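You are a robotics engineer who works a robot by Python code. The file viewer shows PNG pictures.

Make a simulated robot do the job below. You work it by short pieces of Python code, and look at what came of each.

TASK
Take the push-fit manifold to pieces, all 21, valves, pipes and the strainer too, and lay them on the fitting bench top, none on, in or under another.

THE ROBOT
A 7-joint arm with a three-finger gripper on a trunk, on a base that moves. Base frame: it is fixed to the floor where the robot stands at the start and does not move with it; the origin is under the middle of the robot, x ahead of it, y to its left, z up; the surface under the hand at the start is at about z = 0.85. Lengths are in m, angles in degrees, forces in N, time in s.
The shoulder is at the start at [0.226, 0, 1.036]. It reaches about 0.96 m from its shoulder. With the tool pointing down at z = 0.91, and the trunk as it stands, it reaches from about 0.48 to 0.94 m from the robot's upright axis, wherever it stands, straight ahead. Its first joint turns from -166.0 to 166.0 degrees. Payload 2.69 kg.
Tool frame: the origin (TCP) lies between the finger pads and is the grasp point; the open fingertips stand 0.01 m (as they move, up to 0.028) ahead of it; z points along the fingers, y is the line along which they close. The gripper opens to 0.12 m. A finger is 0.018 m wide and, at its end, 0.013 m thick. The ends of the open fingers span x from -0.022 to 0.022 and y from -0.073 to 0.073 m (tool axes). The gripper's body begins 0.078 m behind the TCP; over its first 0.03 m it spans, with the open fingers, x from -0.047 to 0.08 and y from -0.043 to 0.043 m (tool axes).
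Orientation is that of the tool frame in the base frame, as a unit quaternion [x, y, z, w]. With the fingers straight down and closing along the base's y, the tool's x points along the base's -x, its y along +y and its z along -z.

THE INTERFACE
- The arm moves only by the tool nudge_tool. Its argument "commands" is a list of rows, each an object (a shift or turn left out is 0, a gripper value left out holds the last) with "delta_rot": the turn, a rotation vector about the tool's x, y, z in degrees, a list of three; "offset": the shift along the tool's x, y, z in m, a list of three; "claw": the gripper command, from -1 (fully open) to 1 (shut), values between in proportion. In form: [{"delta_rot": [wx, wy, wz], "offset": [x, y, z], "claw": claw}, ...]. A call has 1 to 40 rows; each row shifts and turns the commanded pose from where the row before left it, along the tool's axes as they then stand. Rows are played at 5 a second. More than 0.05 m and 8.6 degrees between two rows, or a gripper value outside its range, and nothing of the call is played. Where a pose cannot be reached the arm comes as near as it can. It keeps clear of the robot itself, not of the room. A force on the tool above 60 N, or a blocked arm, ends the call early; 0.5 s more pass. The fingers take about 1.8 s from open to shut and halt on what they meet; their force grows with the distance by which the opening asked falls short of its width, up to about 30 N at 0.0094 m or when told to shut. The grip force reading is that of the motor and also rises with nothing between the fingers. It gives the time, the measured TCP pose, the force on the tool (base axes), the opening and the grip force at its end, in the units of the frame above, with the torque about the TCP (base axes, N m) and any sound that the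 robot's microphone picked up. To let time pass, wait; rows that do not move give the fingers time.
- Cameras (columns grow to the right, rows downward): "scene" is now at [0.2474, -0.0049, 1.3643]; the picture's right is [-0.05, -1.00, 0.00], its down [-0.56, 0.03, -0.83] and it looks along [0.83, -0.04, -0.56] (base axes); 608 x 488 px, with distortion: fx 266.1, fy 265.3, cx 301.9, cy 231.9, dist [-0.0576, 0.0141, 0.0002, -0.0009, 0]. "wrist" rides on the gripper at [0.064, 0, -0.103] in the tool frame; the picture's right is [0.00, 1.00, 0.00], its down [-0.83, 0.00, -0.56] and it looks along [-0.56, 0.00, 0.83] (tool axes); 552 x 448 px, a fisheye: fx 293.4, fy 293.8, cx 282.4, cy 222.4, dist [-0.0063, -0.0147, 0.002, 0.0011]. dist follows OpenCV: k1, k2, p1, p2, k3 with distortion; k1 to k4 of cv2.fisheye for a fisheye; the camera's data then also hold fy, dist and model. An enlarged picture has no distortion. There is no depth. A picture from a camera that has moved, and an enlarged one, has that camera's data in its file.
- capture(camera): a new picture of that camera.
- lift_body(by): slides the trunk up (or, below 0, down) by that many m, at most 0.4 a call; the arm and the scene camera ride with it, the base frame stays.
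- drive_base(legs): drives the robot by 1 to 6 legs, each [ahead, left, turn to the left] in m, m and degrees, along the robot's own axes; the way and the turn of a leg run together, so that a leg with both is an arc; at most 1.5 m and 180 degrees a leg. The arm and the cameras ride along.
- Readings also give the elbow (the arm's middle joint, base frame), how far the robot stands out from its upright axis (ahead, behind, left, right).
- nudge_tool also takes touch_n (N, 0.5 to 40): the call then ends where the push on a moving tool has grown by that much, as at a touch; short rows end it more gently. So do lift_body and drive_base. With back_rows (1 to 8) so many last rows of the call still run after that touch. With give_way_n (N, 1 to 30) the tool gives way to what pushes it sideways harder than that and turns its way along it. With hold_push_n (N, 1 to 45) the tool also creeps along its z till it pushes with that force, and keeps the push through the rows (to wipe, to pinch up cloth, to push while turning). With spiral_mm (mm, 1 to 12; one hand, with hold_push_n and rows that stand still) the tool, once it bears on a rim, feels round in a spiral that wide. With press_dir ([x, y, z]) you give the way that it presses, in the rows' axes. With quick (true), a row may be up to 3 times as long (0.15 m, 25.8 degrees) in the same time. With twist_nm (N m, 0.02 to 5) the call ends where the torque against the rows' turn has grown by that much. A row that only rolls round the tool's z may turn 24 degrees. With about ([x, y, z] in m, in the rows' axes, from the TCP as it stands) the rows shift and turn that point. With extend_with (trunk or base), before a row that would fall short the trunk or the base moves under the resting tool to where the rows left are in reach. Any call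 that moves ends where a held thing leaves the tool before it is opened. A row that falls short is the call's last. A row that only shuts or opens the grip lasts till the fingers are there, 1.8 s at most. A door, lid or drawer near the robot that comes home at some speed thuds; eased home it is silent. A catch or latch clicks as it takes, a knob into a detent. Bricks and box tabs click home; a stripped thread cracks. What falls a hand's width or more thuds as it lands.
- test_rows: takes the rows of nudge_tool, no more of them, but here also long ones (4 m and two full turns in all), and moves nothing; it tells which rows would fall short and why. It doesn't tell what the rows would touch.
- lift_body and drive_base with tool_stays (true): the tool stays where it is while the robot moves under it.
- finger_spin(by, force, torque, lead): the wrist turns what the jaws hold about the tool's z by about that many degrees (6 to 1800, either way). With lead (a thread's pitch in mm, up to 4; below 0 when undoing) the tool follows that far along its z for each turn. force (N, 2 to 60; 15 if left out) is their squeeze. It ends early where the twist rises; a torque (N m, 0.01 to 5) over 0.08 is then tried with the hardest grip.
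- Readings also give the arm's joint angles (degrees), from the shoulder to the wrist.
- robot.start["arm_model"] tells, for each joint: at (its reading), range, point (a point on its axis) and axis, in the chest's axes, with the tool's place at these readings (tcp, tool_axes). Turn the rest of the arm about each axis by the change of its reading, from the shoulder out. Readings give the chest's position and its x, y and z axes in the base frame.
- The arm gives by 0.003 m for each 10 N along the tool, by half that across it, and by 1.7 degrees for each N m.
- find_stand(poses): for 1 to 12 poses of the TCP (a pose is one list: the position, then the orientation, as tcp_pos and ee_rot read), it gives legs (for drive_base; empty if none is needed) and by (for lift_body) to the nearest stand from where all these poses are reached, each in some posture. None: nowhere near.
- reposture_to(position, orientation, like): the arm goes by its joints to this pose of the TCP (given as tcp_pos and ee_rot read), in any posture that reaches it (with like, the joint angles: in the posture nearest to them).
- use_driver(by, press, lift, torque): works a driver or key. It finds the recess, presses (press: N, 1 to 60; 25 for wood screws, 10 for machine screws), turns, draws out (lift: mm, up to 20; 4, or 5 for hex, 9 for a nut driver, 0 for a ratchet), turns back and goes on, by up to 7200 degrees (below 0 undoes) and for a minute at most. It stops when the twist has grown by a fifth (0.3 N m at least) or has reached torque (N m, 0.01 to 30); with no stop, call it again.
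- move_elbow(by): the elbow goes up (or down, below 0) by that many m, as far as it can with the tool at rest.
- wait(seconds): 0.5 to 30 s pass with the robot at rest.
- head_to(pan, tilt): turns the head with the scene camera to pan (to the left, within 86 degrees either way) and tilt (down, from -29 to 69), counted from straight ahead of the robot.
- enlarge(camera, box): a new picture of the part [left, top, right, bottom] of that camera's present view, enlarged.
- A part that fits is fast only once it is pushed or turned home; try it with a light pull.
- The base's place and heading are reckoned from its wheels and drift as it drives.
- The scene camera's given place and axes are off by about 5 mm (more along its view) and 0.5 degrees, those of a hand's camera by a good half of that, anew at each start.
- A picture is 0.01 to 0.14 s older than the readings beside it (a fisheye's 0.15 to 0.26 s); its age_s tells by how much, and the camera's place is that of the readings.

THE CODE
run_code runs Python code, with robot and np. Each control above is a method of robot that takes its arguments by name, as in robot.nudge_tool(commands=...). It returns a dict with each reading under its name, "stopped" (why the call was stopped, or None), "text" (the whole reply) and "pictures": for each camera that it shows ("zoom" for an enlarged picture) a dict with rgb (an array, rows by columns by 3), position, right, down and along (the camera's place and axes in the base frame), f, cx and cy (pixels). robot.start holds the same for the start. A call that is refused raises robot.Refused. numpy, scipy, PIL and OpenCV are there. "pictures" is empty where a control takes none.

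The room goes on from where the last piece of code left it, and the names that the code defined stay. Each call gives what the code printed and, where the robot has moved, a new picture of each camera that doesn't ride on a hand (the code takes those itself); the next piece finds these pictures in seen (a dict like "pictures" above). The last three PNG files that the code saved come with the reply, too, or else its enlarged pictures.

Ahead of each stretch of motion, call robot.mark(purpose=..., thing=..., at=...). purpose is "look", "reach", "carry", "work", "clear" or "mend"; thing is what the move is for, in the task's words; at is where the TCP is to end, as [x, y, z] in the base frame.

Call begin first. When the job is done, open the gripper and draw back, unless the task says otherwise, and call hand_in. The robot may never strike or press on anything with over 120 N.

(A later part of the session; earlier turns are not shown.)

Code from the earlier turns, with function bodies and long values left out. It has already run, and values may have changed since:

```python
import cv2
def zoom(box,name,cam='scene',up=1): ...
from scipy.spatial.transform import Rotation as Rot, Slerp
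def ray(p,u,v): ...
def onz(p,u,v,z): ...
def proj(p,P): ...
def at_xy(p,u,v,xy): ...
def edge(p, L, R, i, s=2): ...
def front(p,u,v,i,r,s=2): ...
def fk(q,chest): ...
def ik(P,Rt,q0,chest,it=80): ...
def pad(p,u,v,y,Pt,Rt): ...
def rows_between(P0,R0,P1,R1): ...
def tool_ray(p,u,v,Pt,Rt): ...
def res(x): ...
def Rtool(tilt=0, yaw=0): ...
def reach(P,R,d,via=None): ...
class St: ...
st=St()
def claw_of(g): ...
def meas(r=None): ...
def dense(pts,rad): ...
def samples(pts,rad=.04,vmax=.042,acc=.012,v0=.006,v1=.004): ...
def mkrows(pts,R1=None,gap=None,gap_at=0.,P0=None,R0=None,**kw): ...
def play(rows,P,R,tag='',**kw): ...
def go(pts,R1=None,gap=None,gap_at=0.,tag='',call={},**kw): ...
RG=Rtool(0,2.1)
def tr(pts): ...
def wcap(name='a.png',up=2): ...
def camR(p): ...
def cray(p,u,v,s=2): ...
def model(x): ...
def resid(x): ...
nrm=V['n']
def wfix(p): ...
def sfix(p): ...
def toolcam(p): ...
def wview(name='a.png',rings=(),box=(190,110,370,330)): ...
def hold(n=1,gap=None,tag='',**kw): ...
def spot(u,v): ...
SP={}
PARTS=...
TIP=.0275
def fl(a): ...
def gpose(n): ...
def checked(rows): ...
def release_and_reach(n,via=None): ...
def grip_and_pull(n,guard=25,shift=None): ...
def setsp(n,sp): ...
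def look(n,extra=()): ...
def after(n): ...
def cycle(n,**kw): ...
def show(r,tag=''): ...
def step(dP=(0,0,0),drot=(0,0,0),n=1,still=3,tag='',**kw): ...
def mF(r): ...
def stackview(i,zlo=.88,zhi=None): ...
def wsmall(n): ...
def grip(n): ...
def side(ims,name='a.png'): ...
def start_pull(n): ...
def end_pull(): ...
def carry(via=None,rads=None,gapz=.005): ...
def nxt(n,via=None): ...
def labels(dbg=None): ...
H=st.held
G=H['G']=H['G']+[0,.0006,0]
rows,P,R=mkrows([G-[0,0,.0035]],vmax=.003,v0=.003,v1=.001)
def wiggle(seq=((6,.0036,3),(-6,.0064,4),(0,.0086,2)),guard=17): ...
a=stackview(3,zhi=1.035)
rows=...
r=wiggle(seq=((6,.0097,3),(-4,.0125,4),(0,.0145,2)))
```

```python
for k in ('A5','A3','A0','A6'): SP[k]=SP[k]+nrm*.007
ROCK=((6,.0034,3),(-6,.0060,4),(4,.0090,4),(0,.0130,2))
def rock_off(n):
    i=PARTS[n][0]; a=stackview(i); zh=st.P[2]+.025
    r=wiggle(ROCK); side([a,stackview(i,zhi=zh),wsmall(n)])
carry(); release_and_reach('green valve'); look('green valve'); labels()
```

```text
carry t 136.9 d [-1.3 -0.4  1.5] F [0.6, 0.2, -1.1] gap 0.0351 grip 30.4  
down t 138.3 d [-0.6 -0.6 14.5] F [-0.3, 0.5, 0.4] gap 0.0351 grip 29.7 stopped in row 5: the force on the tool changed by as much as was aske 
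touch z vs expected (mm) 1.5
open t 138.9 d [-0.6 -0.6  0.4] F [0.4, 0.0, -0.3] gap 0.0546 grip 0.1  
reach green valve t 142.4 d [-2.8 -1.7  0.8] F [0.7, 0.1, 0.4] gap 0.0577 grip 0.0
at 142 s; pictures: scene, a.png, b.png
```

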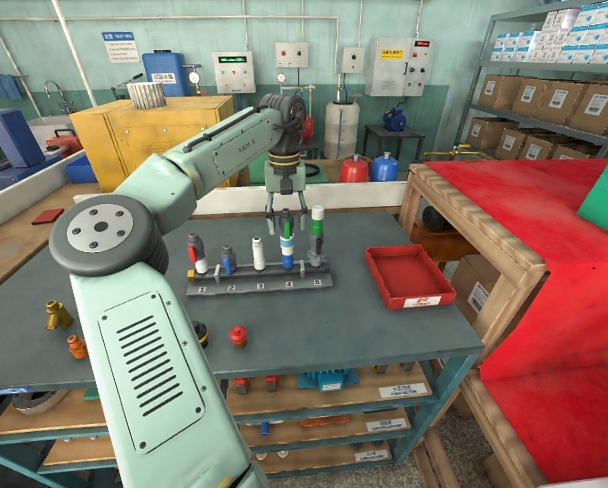

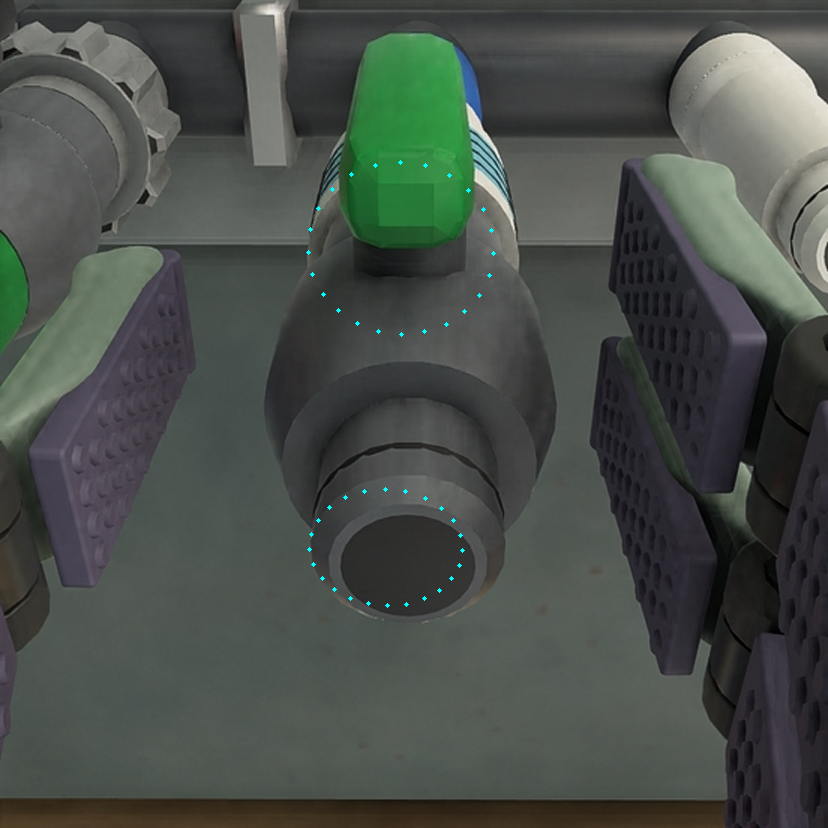

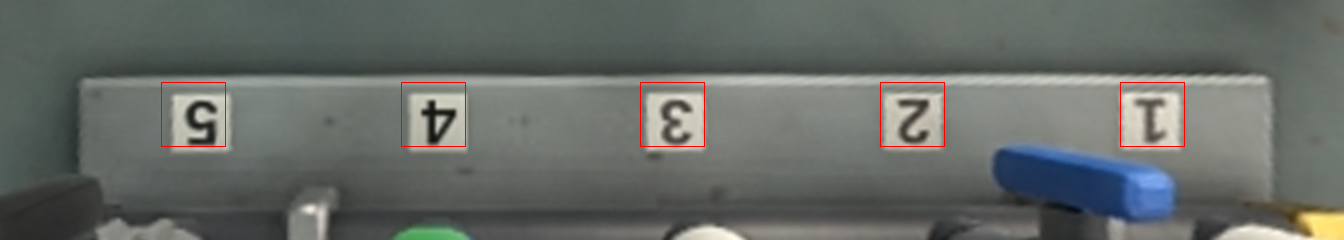

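```python
def disc(n):
    i,b,h,t,w,sp=PARTS[n]; z=t+TIP-h
    p=robot.enlarge(camera='wrist',box=[170,110,390,330])['pictures']['zoom']; tc=toolcam(p)
    g=cv2.GaussianBlur(p['rgb'].astype(np.float32),(0,0),1.0); c=proj(tc,[[0,0,z]])[0]
    rad=np.linalg.norm(proj(tc,[[0,.0065,z]])[0]-c)
    for it in range(3):
        pts=[]
        for a in np.linspace(0,2*np.pi,48,endpoint=False):
            rr=np.arange(.25*rad,1.7*rad,.5); x=c[0]+rr*np.cos(a); y=c[1]+rr*np.sin(a)*.8
            prof=cv2.remap(g,x[None].astype(np.float32),y[None].astype(np.float32),cv2.INTER_LINEAR)[0]
            d=np.linalg.norm(prof[4:]-prof[:-4],axis=1); k=np.nonzero(d>11)[0]
            if len(k): k0=k[0]; k0=k0+int(np.argmax(d[k0:k0+6])); pts.append([x[k0+2],y[k0+2]])
        (cx,cy),(A,B),ang=cv2.fitEllipse(np.array(pts,np.float32)); c=np.array([cx,cy])
    o,d=ray(tc,cx,cy); P=o+d*(z-o[2])/d[2]; dia=max(A,B)/rad*6.5
    print('disc',np.round(P[:2]*1000,1),'dia',round(dia,1),len(pts)); return P,dia
def grip(n,shift=None):
    i,b,h,t,w,sp=PARTS[n]; z=dict(offset=[0,0,0])
    if shift is None:
        P,dia=disc(n)
        if not 11.5<dia<14.5 or np.linalg.norm(P[:2])>.006: raise RuntimeError('disc not found')
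        shift=st.R@np.array([P[0]+.0008,P[1],0])
    tgt=st.P+np.array(shift)
    if np.linalg.norm(shift)>.0007:
        row=rows_between(st.P,st.R,tgt,st.R); row['claw']=claw_of(w+.006); rows=[row,dict(claw=claw_of(w-.013)),z]
    else: tgt=st.P; rows=[dict(claw=claw_of(w-.013)),z]
    r=play(rows,tgt,st.R,'grip'); F=np.array(r['contact_force'])
    if r['stopped'] or abs(r['finger_gap']-w)>.005 or np.linalg.norm(F[:2])>9 or r['grip_force']<18: raise RuntimeError('grip looks off')
    st.P=gpose(n)   # the hand is now on the stack's axis
    st.held=dict(name=n,h=h,w=r['finger_gap'],zb=t+TIP,sp=sp,i=i,G=st.P.copy())
grip('green valve'); rock_off('green valve')
```

```text
disc [-2.   2.1] dia 13.2 48
grip t 143.7 d [-2.1 -1.5 -0.3] F [0.9, -2.7, 0.0] gap 0.035 grip 30.2  
rock t 147.0 d [ 0.7  1.8 -0.7] F [-0.5, 0.7, -1.0] gap 0.035 grip 30.3  pop
at 147 s; pictures: scene, a.png
```

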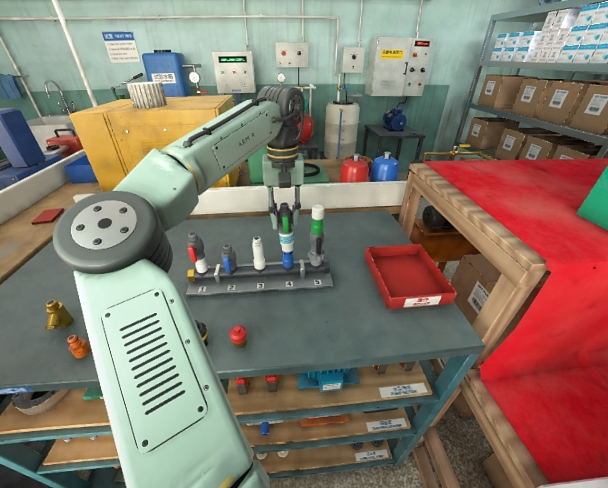

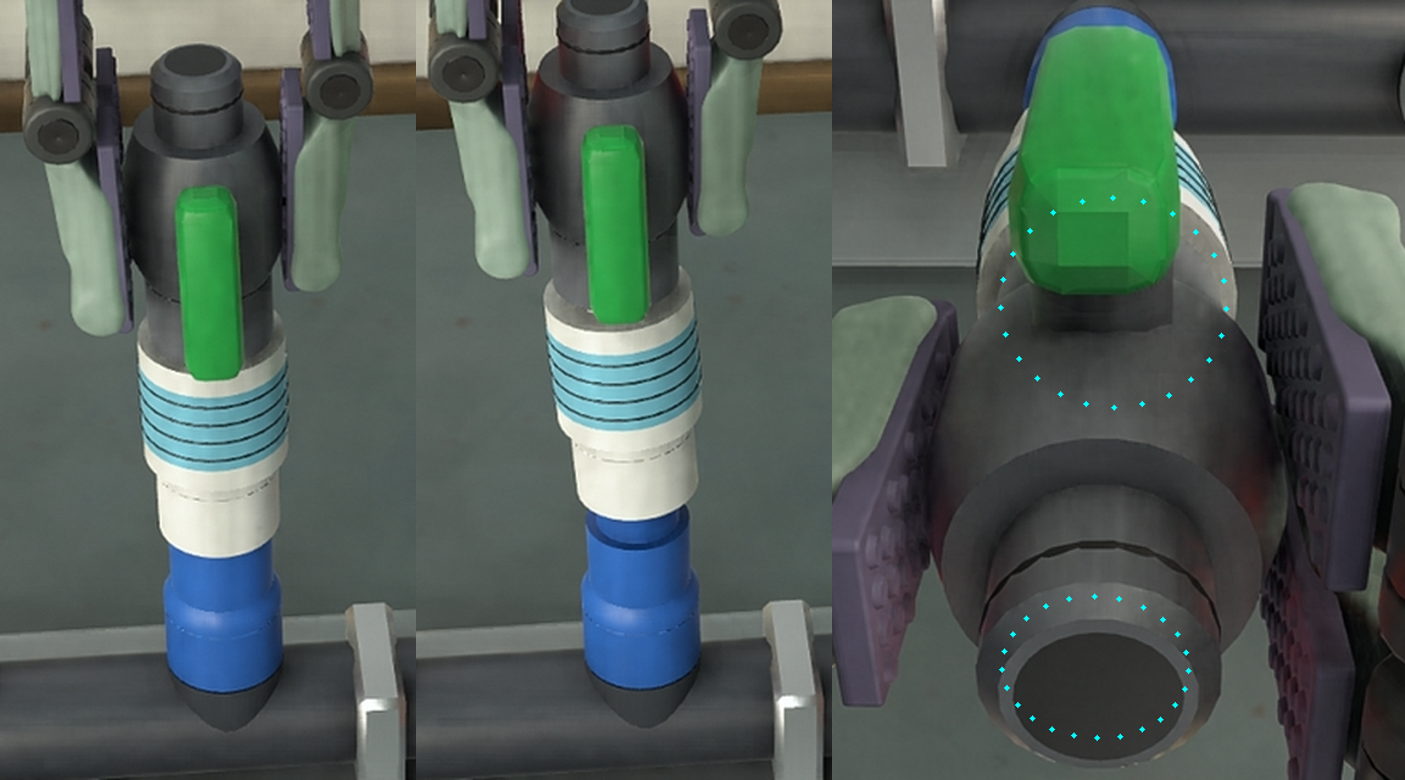

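```python
st.P=st.P+RG@np.array([-.0012,.0021,0])   # the true commanded pose
G=st.held['G']=gpose('green valve')
robot.mark(purpose='mend',thing='green valve with the filter',at=fl(G))
rows,P,R=mkrows([G-[0,0,.004]],vmax=.003,v0=.002,v1=.001)
r=play(rows,P,R,'seat',touch_n=24)
if r['stopped']: st.P[:2]=G[:2]
side([stackview(4,zhi=1.06),wsmall('green valve')])
```

```text
seat t 148.5 d [-0.4 -1.   6.2] F [-2.6, 1.6, 11.7] gap 0.035 grip 29.8  snap
at 149 s; pictures: scene, a.png
```

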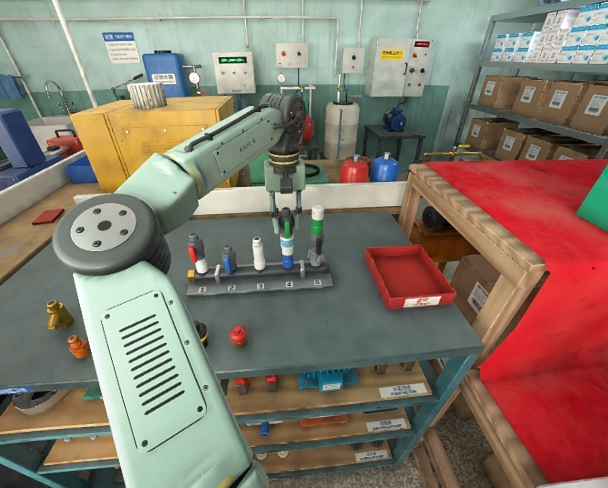

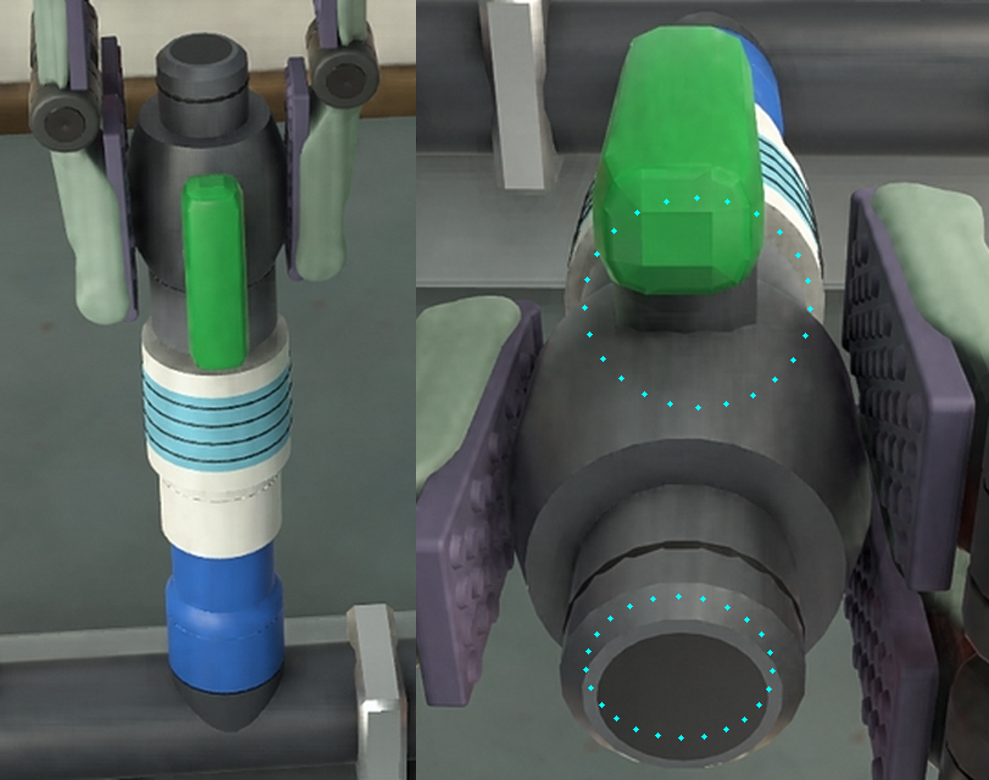

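```python
def half(a1,z1,n,a0,z0,dxy0,dxy1,pre=0):
    H=st.held; G=H['G']; d=H['zb']-.006; piv=G-[0,0,d]
    rows=[];P,R=st.P.copy(),st.R.copy()
    for k in range(1-pre,n+1):
        f=k/n; a=a0+(a1-a0)*f; z=z0+(z1-z0)*f; dxy=dxy0+(dxy1-dxy0)*min(1,2*f)
        Q=Rot.from_rotvec(np.r_[nrm,0]*np.radians(a)).as_matrix(); Pn=piv+Q@np.array([0,0,d])+[*dxy,z]; Rn=Q@RG
        rows.append(rows_between(P,R,Pn,Rn)); P,R=Pn,Rn
    r=robot.nudge_tool(commands=rows); st.r=r; st.P,st.R=P,R
    F=np.array(r['contact_force']); T=np.array(r['torque'])
    print('half a',a1,'z',round(z1*1000,1),'dxy',np.round(dxy1*1000,1),'F',F,'T',T,r['stopped'] or '',r.get('heard','')); return r,F,T
def walk(zn=0.,amp=7,T0=6.5,maxn=7):
    H=st.held; G=H['G']; robot.mark(purpose='work',thing=H['name'],at=fl(G+[0,0,.013]))
    a=0; z=zn+T0*.0003; dxy=np.zeros(2); dn=dxy.copy(); sg=1; z1=z+.0008
    for k in range(maxn):
        r,F,T=half(sg*amp,z1,3 if k==0 else 4,a,z,dxy,dn,pre=int(k==0)); a=sg*amp; z=z1; dxy=dn.copy(); sg=-sg
        if r['stopped']: raise RuntimeError(r['stopped'])
        if r.get('heard') or z>.014: break
        # side load beyond what nulls the bending about 0.11 m below the tool
        ex=np.array([F[0]+T[1]/.11,F[1]-T[0]/.11]); dn=dxy+np.clip(ex*.0002,-.0008,.0008)
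        z1=z+max(.0005,min(.0035,(T0+F[2])*.0003+.002))
    half(0,max(z+.003,.013) if r.get('heard') else z+.001,2,a,z,dxy,np.zeros(2))
    return r
r=walk(zn=.0022)
side([stackview(4,zhi=1.06),wsmall('green valve')])
```

```text
half a 7 z 5.0 dxy [0. 0.] F [-1.4  1.9 -6.7] T [-0.16  0.04  0.01]  
half a -7 z 6.9 dxy [-0.2  0.7] F [-2.2 -0.1 -7.8] T [0.21 0.13 0.04]  
half a 7 z 8.5 dxy [-0.4  0.3] F [ 2.9  0.1 -3.5] T [-0.07 -0.12 -0.02]  
half a -7 z 11.4 dxy [-0.   0.4] F [ 2.1  1.6 -0.5] T [ 0.06 -0.1   0.  ]  pop
half a 0 z 14.4 dxy [0. 0.] F [-0.5 -0.4 -0.3] T [ 0.01  0.   -0.01]
at 154 s; pictures: scene, a.png
```

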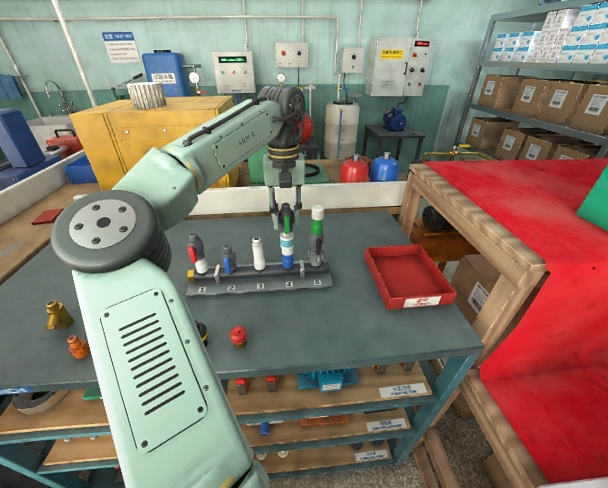

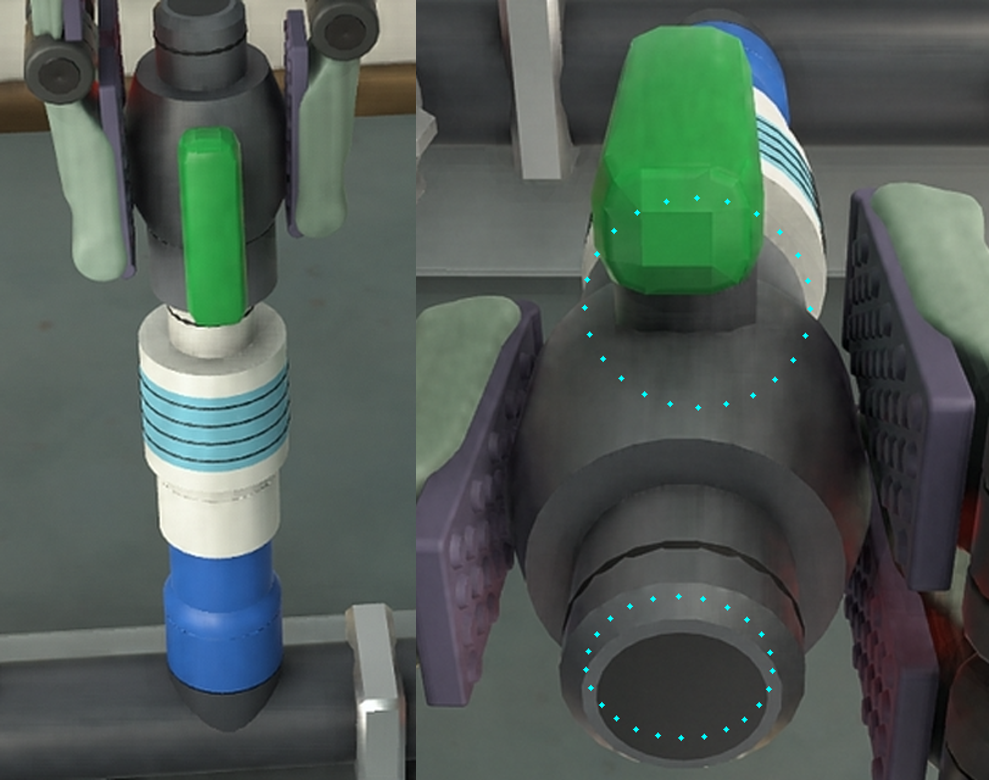

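```python
def grip(n,shift=None):
    i,b,h,t,w,sp=PARTS[n]; z=dict(offset=[0,0,0])
    if shift is None:
        P,dia=disc(n)
        if not 11.5<dia<14.5 or np.linalg.norm(P[:2])>.006: raise RuntimeError('disc not found')
        shift=.6*st.R@np.array([P[0]+.0008,P[1],0])
    tgt=st.P+np.array(shift)
    if np.linalg.norm(shift)>.0006:
        row=rows_between(st.P,st.R,tgt,st.R); row['claw']=claw_of(w+.006); rows=[row,dict(claw=claw_of(w-.013)),z]
    else: tgt=st.P; rows=[dict(claw=claw_of(w-.013)),z]
    r=play(rows,tgt,st.R,'grip'); F=np.array(r['contact_force'])
    if r['stopped'] or abs(r['finger_gap']-w)>.005 or np.linalg.norm(F[:2])>9 or r['grip_force']<18: raise RuntimeError('grip looks off')
    st.held=dict(name=n,h=h,w=r['finger_gap'],zb=t+TIP,sp=sp,i=i,G=st.P.copy())
carry(); release_and_reach('white end cap'); look('white end cap',[(.0335-.028,.0105)]); labels()
```

```text
carry t 156.9 d [-1.5 -0.5 -1.7] F [-0.9, 0.1, -0.5] gap 0.035 grip 30.0  
down t 158.5 d [ 0.8 -0.9 10.4] F [-0.1, -0.8, 0.8] gap 0.035 grip 29.9 stopped in row 5: the force on the tool changed by as much as was aske 
touch z vs expected (mm) -2.6
open t 159.2 d [ 0.8 -0.9  0.4] F [-0.4, -0.5, -0.9] gap 0.0548 grip 0.0  
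reach white end cap t 162.4 d [-1.3 -1.2  1.5] F [-0.1, -0.6, 0.3] gap 0.0511 grip 0.1
at 162 s; pictures: scene, a.png, b.png
```

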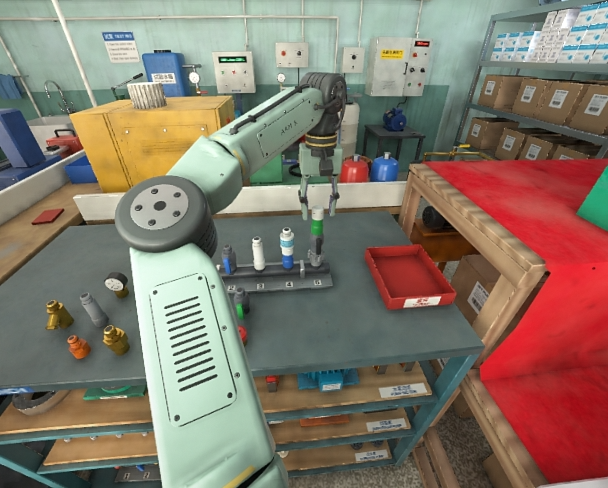

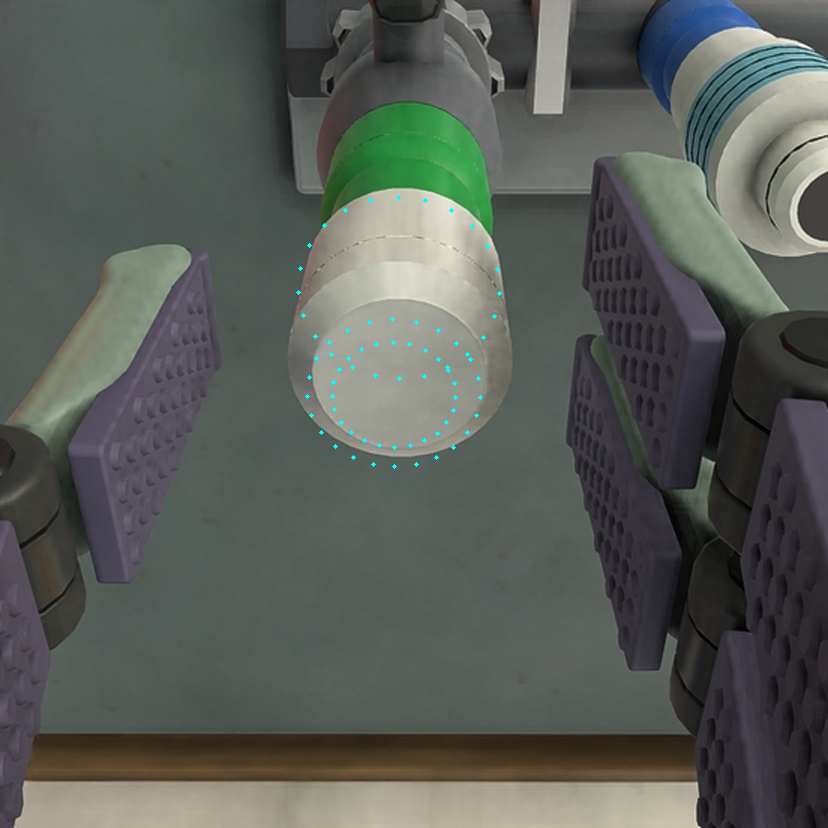

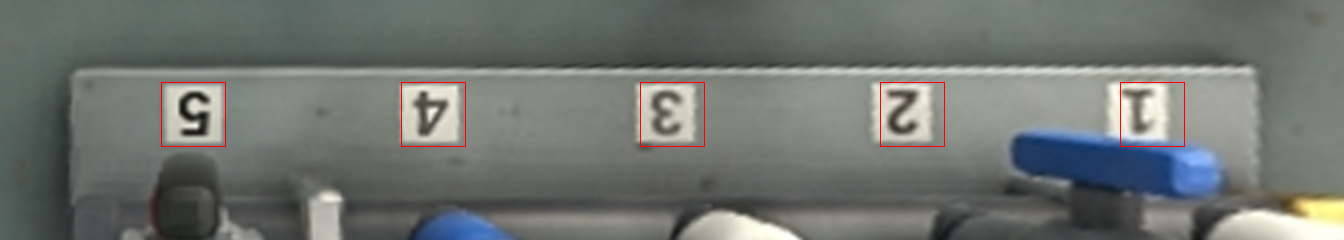

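```python
def take(n,shift=None,**kw):
    grip(n,shift); i=PARTS[n][0]; a=stackview(i); zh=st.P[2]+.025
    r=walk(**kw); side([a,stackview(i,zhi=zh),wsmall(n)])
take('white end cap',shift=[-.0005,.0005,-.0005])
```

```text
grip t 164.0 d [-0.4 -1.1  2.2] F [-0.3, -1.2, 0.1] gap 0.0283 grip 29.8  
half a 7 z 2.8 dxy [0. 0.] F [-0.5 -2.5 -2.4] T [-0.36  0.02  0.  ]  
half a -7 z 6.0 dxy [-0.1  0.2] F [ 0.1  1.6 -6.4] T [0.15 0.05 0.  ]  
half a 7 z 8.0 dxy [0.  0.2] F [-0.4 -1.3 -7.3] T [-0.18  0.01  0.  ]  
half a -7 z 9.8 dxy [-0.   0.3] F [-0.4  1.  -2.1] T [ 0.05 -0.02 -0.03]  
half a 7 z 13.1 dxy [-0.1  0.4] F [-0.3  0.8  0. ] T [ 0.05  0.02 -0.03]  pop
half a 0 z 16.1 dxy [0. 0.] F [ 0.8  0.6 -0.2] T [ 0.   -0.01 -0.02]
at 171 s; pictures: scene, a.png
```

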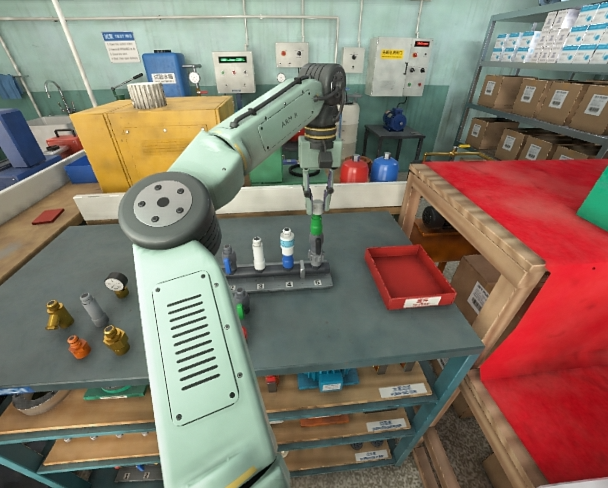

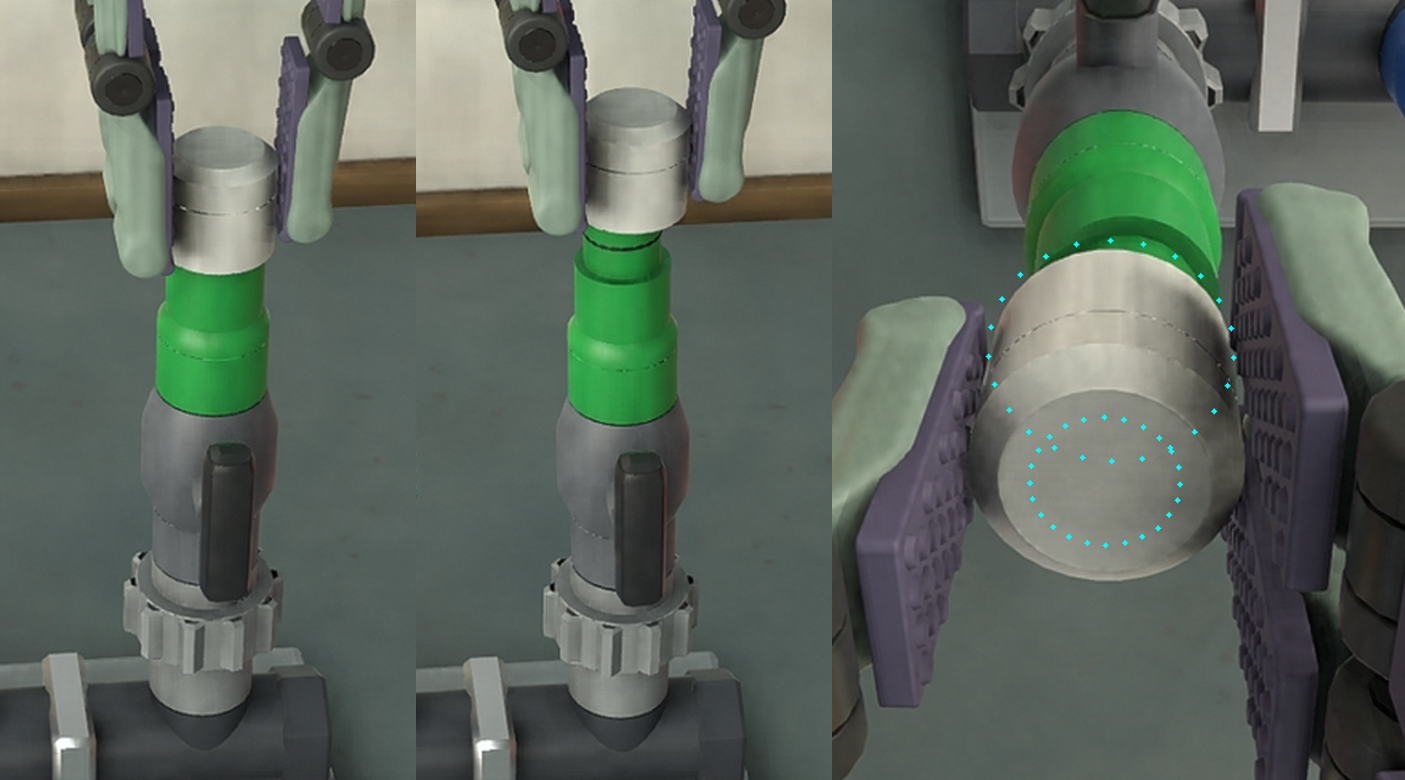

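```python
def walk(zn=0.,amp=7,T0=6.5,maxn=7):
    H=st.held; G=H['G']; robot.mark(purpose='work',thing=H['name'],at=fl(G+[0,0,.013]))
    a=0; z=zn+T0*.0003; dxy=np.zeros(2); dn=dxy.copy(); sg=1; z1=z+.0012
    for k in range(maxn):
        r,F,T=half(sg*amp,z1,3 if k==0 else 4,a,z,dxy,dn,pre=int(k==0)); a=sg*amp; z=z1; dxy=dn.copy(); sg=-sg
        if r['stopped']: raise RuntimeError(r['stopped'])
        if r.get('heard') or z+F[2]*.0003>.0056: break
        ex=np.array([F[0]+T[1]/.11,F[1]-T[0]/.11]); dn=dxy+np.clip(ex*.0002,-.0008,.0008)
        z1=z+max(.0005,min(.0035,(T0+F[2])*.0003+.002))
    d=H['zb']-.006; piv=G-[0,0,d]; rows=[];P,R=st.P.copy(),st.R.copy()
    for f,dz in ((.6,.0005),(.25,.0012),(0,.003),(0,.0055)):
        Q=Rot.from_rotvec(np.r_[nrm,0]*np.radians(a*f)).as_matrix(); Pn=piv+Q@np.array([0,0,d])+[*(dxy*f),z+dz]; Rn=Q@RG
        rows.append(rows_between(P,R,Pn,Rn)); P,R=Pn,Rn
    return play(rows,P,R,'off')
carry(); release_and_reach('green pipe'); take('green pipe')
```

```text
carry t 174.0 d [-1.4  1.5  1.8] F [0.5, 0.9, 0.2] gap 0.0283 grip 29.9  
down t 175.4 d [-0.6 -0.6 15.1] F [0.3, 0.6, 1.3] gap 0.0283 grip 30.2 stopped in row 4: the force on the tool changed by as much as was aske 
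touch z vs expected (mm) 2.1
open t 176.1 d [-0.6 -0.6  0.4] F [0.5, 0.6, 0.4] gap 0.0484 grip 0.1  
reach green pipe t 179.2 d [-1.6 -1.4  1.8] F [0.2, 0.6, 0.1] gap 0.0511 grip 0.0  
disc [-0.1  3.9] dia 13.2 48
grip t 180.4 d [-1.3 -0.4  1.9] F [0.3, -0.8, 0.6] gap 0.0289 grip 30.1  
half a 7 z 3.1 dxy [0. 0.] F [-1.7 -8.5 -5.2] T [-0.72  0.11 -0.02]  
half a -7 z 5.5 dxy [-0.1 -0.4] F [-0.4  2.5 -6.9] T [0.44 0.07 0.  ]  
half a 7 z 7.4 dxy [-0.1 -0.7] F [-0.8 -5.7 -6.8] T [-0.59  0.06 -0.03]  
half a -7 z 9.3 dxy [-0.1 -0.8] F [ 0.4  3.6 -5.6] T [0.41 0.   0.03]  
off t 186.2 d [-1.2 -2.2 -0.9] F [0.2, -3.1, -4.7] gap 0.0291 grip 30.3
at 186 s; pictures: scene, a.png
```

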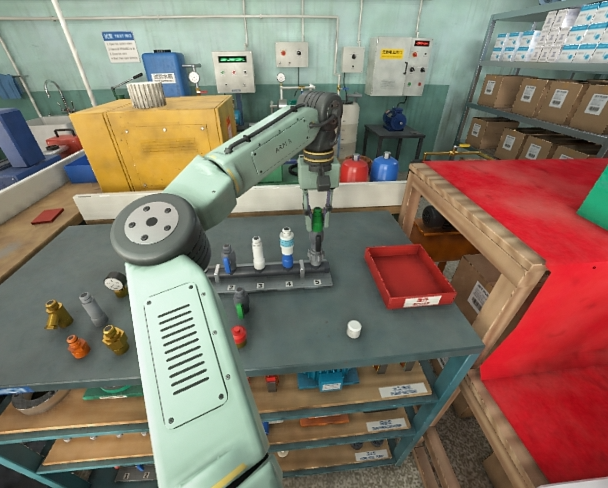

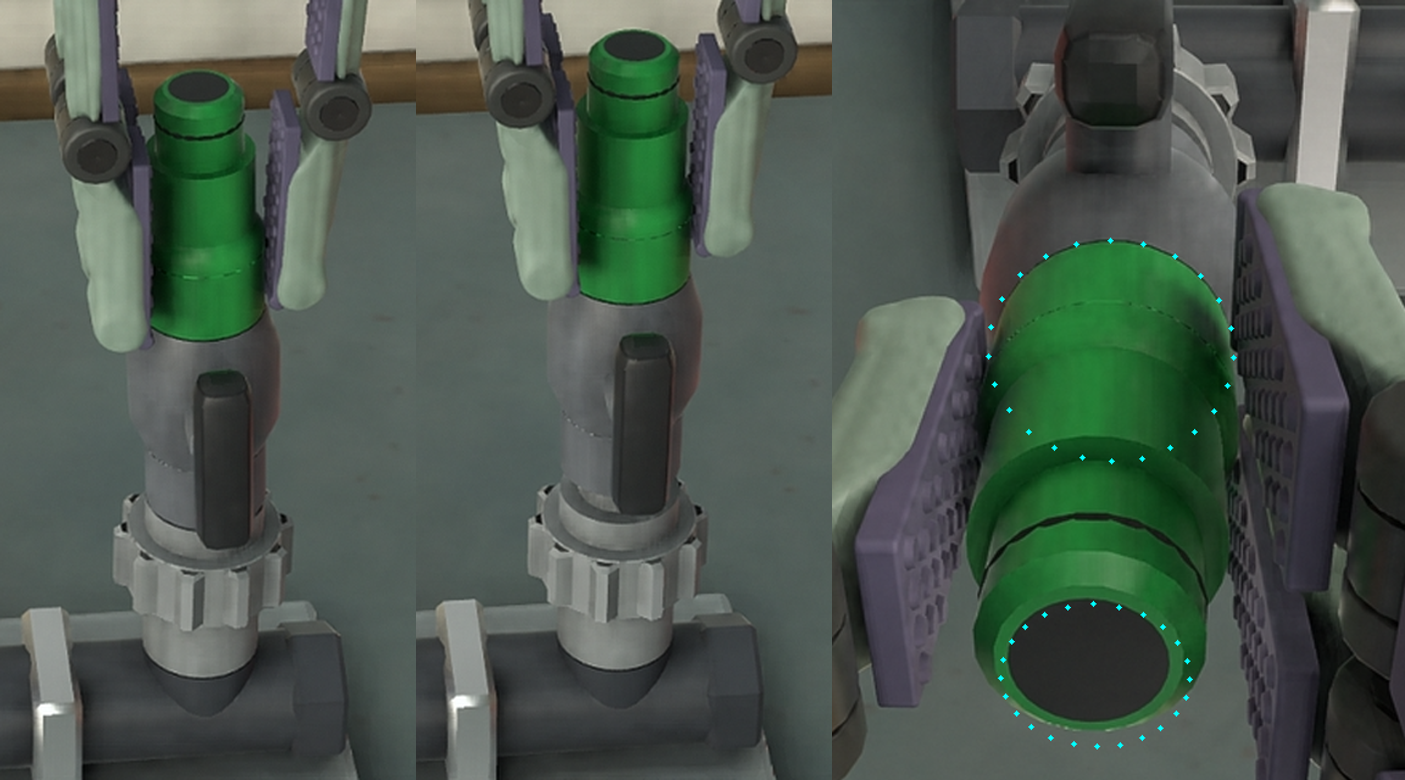

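```python
G=st.held['G']=gpose('green pipe')+[0,.0007,0]
robot.mark(purpose='mend',thing='green pipe with the black valve',at=fl(G))
rows,P,R=mkrows([G-[0,0,.005]],vmax=.003,v0=.002,v1=.001)
r=play(rows+[dict(offset=[0,0,0])]*2,P,R,'seat',touch_n=26); print(r['text'])
if r['stopped']: st.P[:2]=G[:2]
side([stackview(5,zhi=1.06),wsmall('green pipe')])
za=zoom([298,212,338,244],'b.png',up=1.5)
```

```text
seat t 188.2 d [-0.8 -1.8  8.6] F [-0.7, -0.5, 14.1] gap 0.0291 grip 29.8  
time_s: 188.2
tcp_pos: [0.795, -0.0699, 1.0319]
ee_rot: [-0.018, 1.0, -0.004, 0.004]
contact_force: [-0.7, -0.5, 14.1]
mean force: [-0.02, -0.89, 13.43]
torque: [-0.12, 0.0, -0.01]
finger_gap: 0.0291
grip_force: 29.8
joint angles: [-33.0, 110.3, 79.7, 74.0, -107.4, -104.3, -47.2]
elbow: [0.5275, 0.1578, 1.1635]
joints allow a turn about the tool's z of: [220.0, -130.0]
trunk travel left (down, up): [-0.612, 0.001]
robot x, y, heading: [0.0, -0.0012, 0.0]
stands out: [0.844, 0.306, 0.306, 0.306]
chest position: [0.1254, 0.0007, 1.0332]
chest axes: [[1.0, 0.0, 0.0012], [0.0, 1.0, 0.0], [-0.0012, 0.0, 1.0]]
head pan, tilt: [-3.1, 34.1]
at 188 s; pictures: scene, a.png, b.png
```

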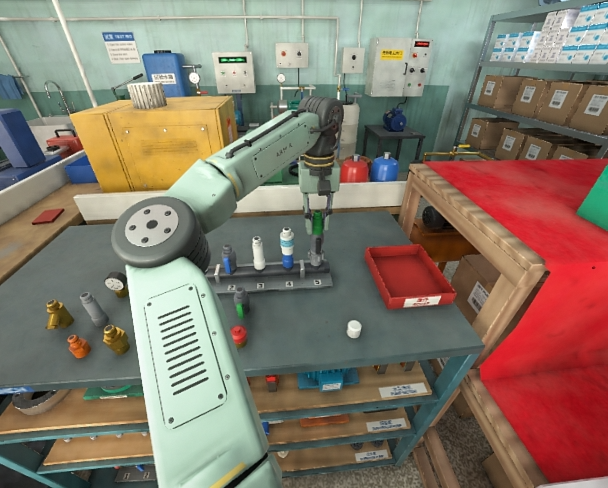

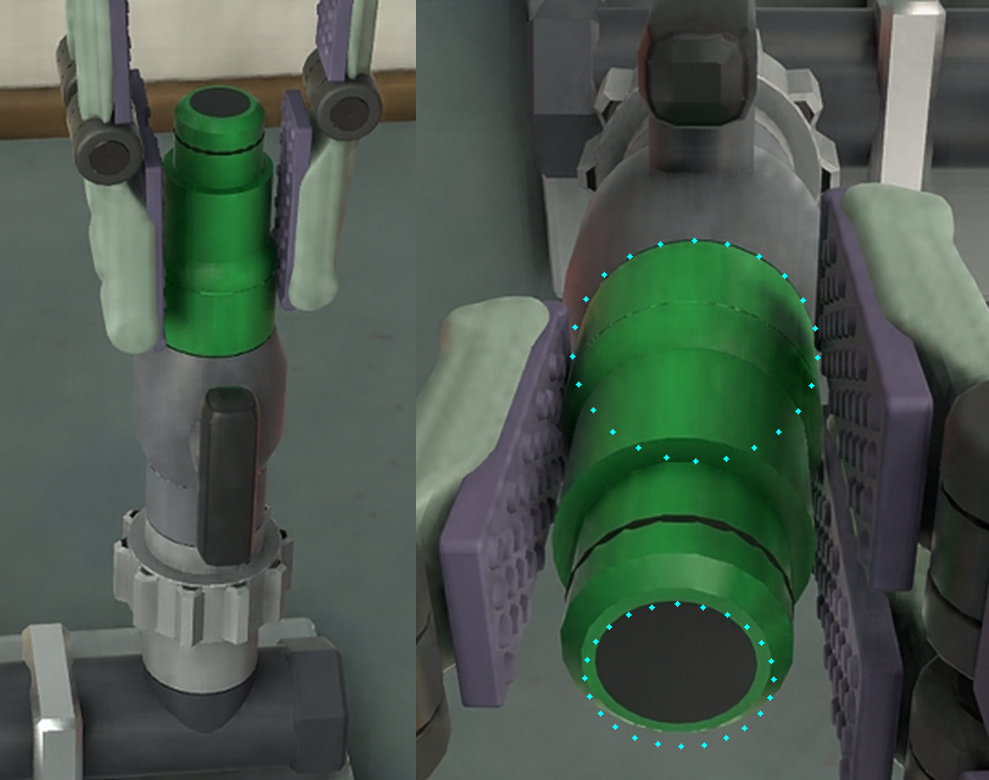

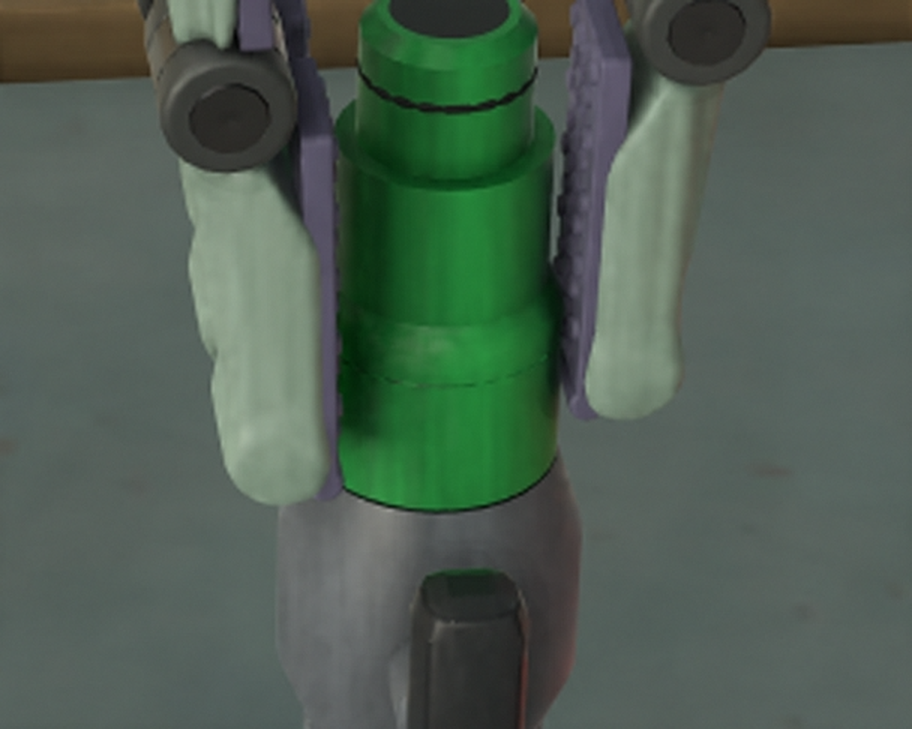

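```python
r=play([dict(claw=claw_of(.037)),dict(offset=[0,0,0])],st.P,st.R,'open')
za=zoom([298,212,338,244],'b.png',up=1.5)
P,dia=disc('green pipe'); look('green pipe');
```

```text
open t 189.4 d [-1.9 -0.9  9. ] F [-0.1, 0.0, 0.8] gap 0.0364 grip 0.0  
disc [ 1.2 -0.3] dia 13.0 48
at 189 s; pictures: scene, b.png, a.png
```

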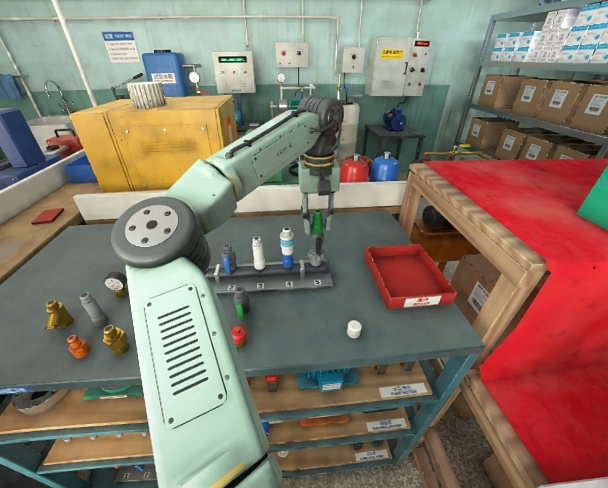

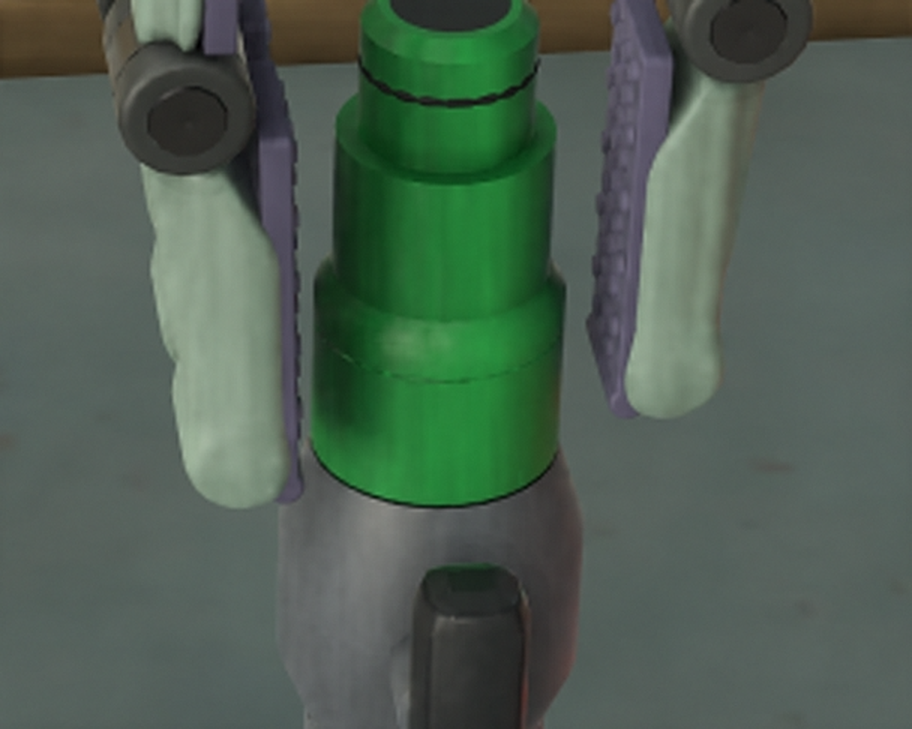

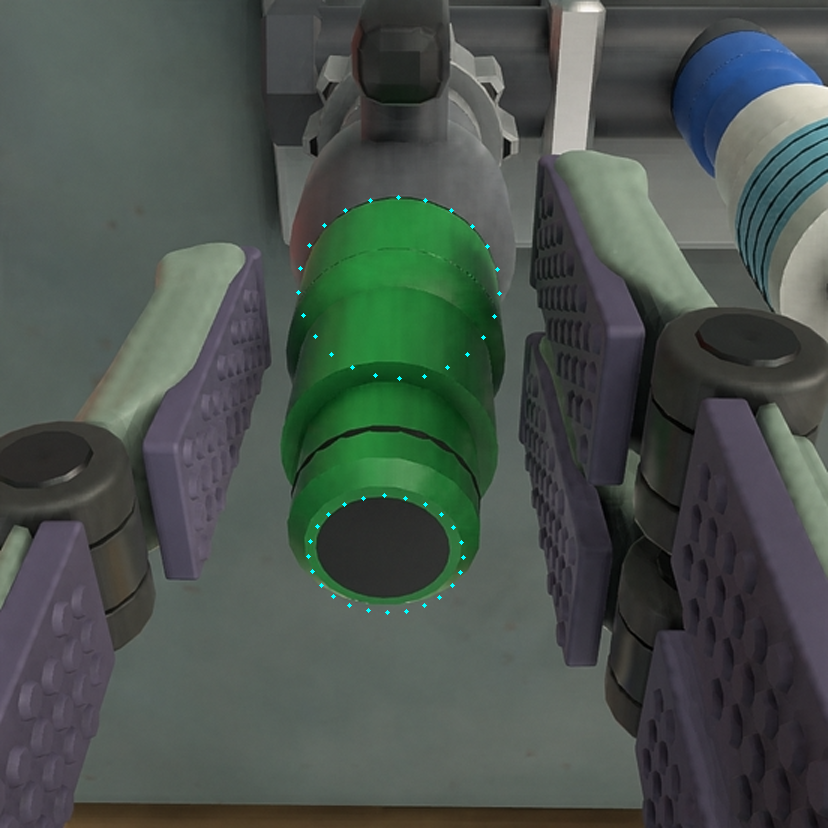

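```python
st.P=np.array([.7947,-.0688,1.0312])
tgt=st.P+[-.0003,0,-.0055]
rows=[rows_between(st.P,st.R,tgt,st.R)]; r=play(rows+[dict(claw=1.),dict(offset=[0,0,0]),dict(offset=[0,0,0])],tgt,st.R,'grip')
za=zoom([298,212,338,244],'a.png',up=1.2)
G=st.held['G']=st.P.copy(); st.held['w']=r['finger_gap']; st.held['zb']=.031
def bend(a,dy,z,n=2,still=2,dx=0.):
    Q=Rot.from_rotvec(np.r_[nrm,0]*np.radians(a)).as_matrix(); d=.026
    Pn=G-[0,0,d]+Q@np.array([0,0,d])+[dx,dy,z]; Rn=Q@RG
    sl=Slerp([0,1],Rot.from_matrix([st.R,Rn])); rows=[];P,R=st.P.copy(),st.R.copy()
    for k in range(1,n+1):
        Pk=st.P+(Pn-st.P)*k/n; Rk=sl(k/n).as_matrix(); rows.append(rows_between(P,R,Pk,Rk)); P,R=Pk,Rk
    r=robot.nudge_tool(commands=rows+[dict(offset=[0,0,0])]*still); st.r=r; st.P,st.R=P,R
    F=mF(r); T=np.array(r['torque']); act=np.degrees(Rot.from_matrix(meas(r)[1]@RG.T).as_rotvec())
    print('a',a,'act',np.round(act[0],1),'dy',round(dy*1000,1),'z',round(z*1000,1),'d',np.round((meas(r)[0]-P)*1000,1),'F',F,'Tx',T[0],'M top/mid/head',np.round([T[0]-dd*F[1] for dd in (.028,.083,.129)],2),'gap',r['finger_gap'],r['stopped'] or '',r.get('heard','')); return r,F,T
dy=0
for a in (4,8):
    r,F,T=bend(a,dy,0)
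    dy+=np.clip((F[1]-T[0]/.105)*.00025,-.001,.001)
side([stackview(5,zhi=1.06),wsmall('green pipe')],'b.png')
```

```text
grip t 190.7 d [ 0.5 -0.4 -7.3] F [-1.0, -2.7, 1.9] gap 0.0302 grip 29.9  
a 4 act 3.1 dy 0 z 0 d [ 0.1 -1.1 -6.9] F [-0.45 -3.85  0.63] Tx -0.37 M top/mid/head [-0.26 -0.05  0.13] gap 0.03  
a 8 act 6.2 dy -0.1 z 0 d [ 0.4 -1.7 -6. ] F [ 0.68 -7.48  2.55] Tx -0.74 M top/mid/head [-0.53 -0.12  0.22] gap 0.03
at 193 s; pictures: scene, a.png, b.png
```

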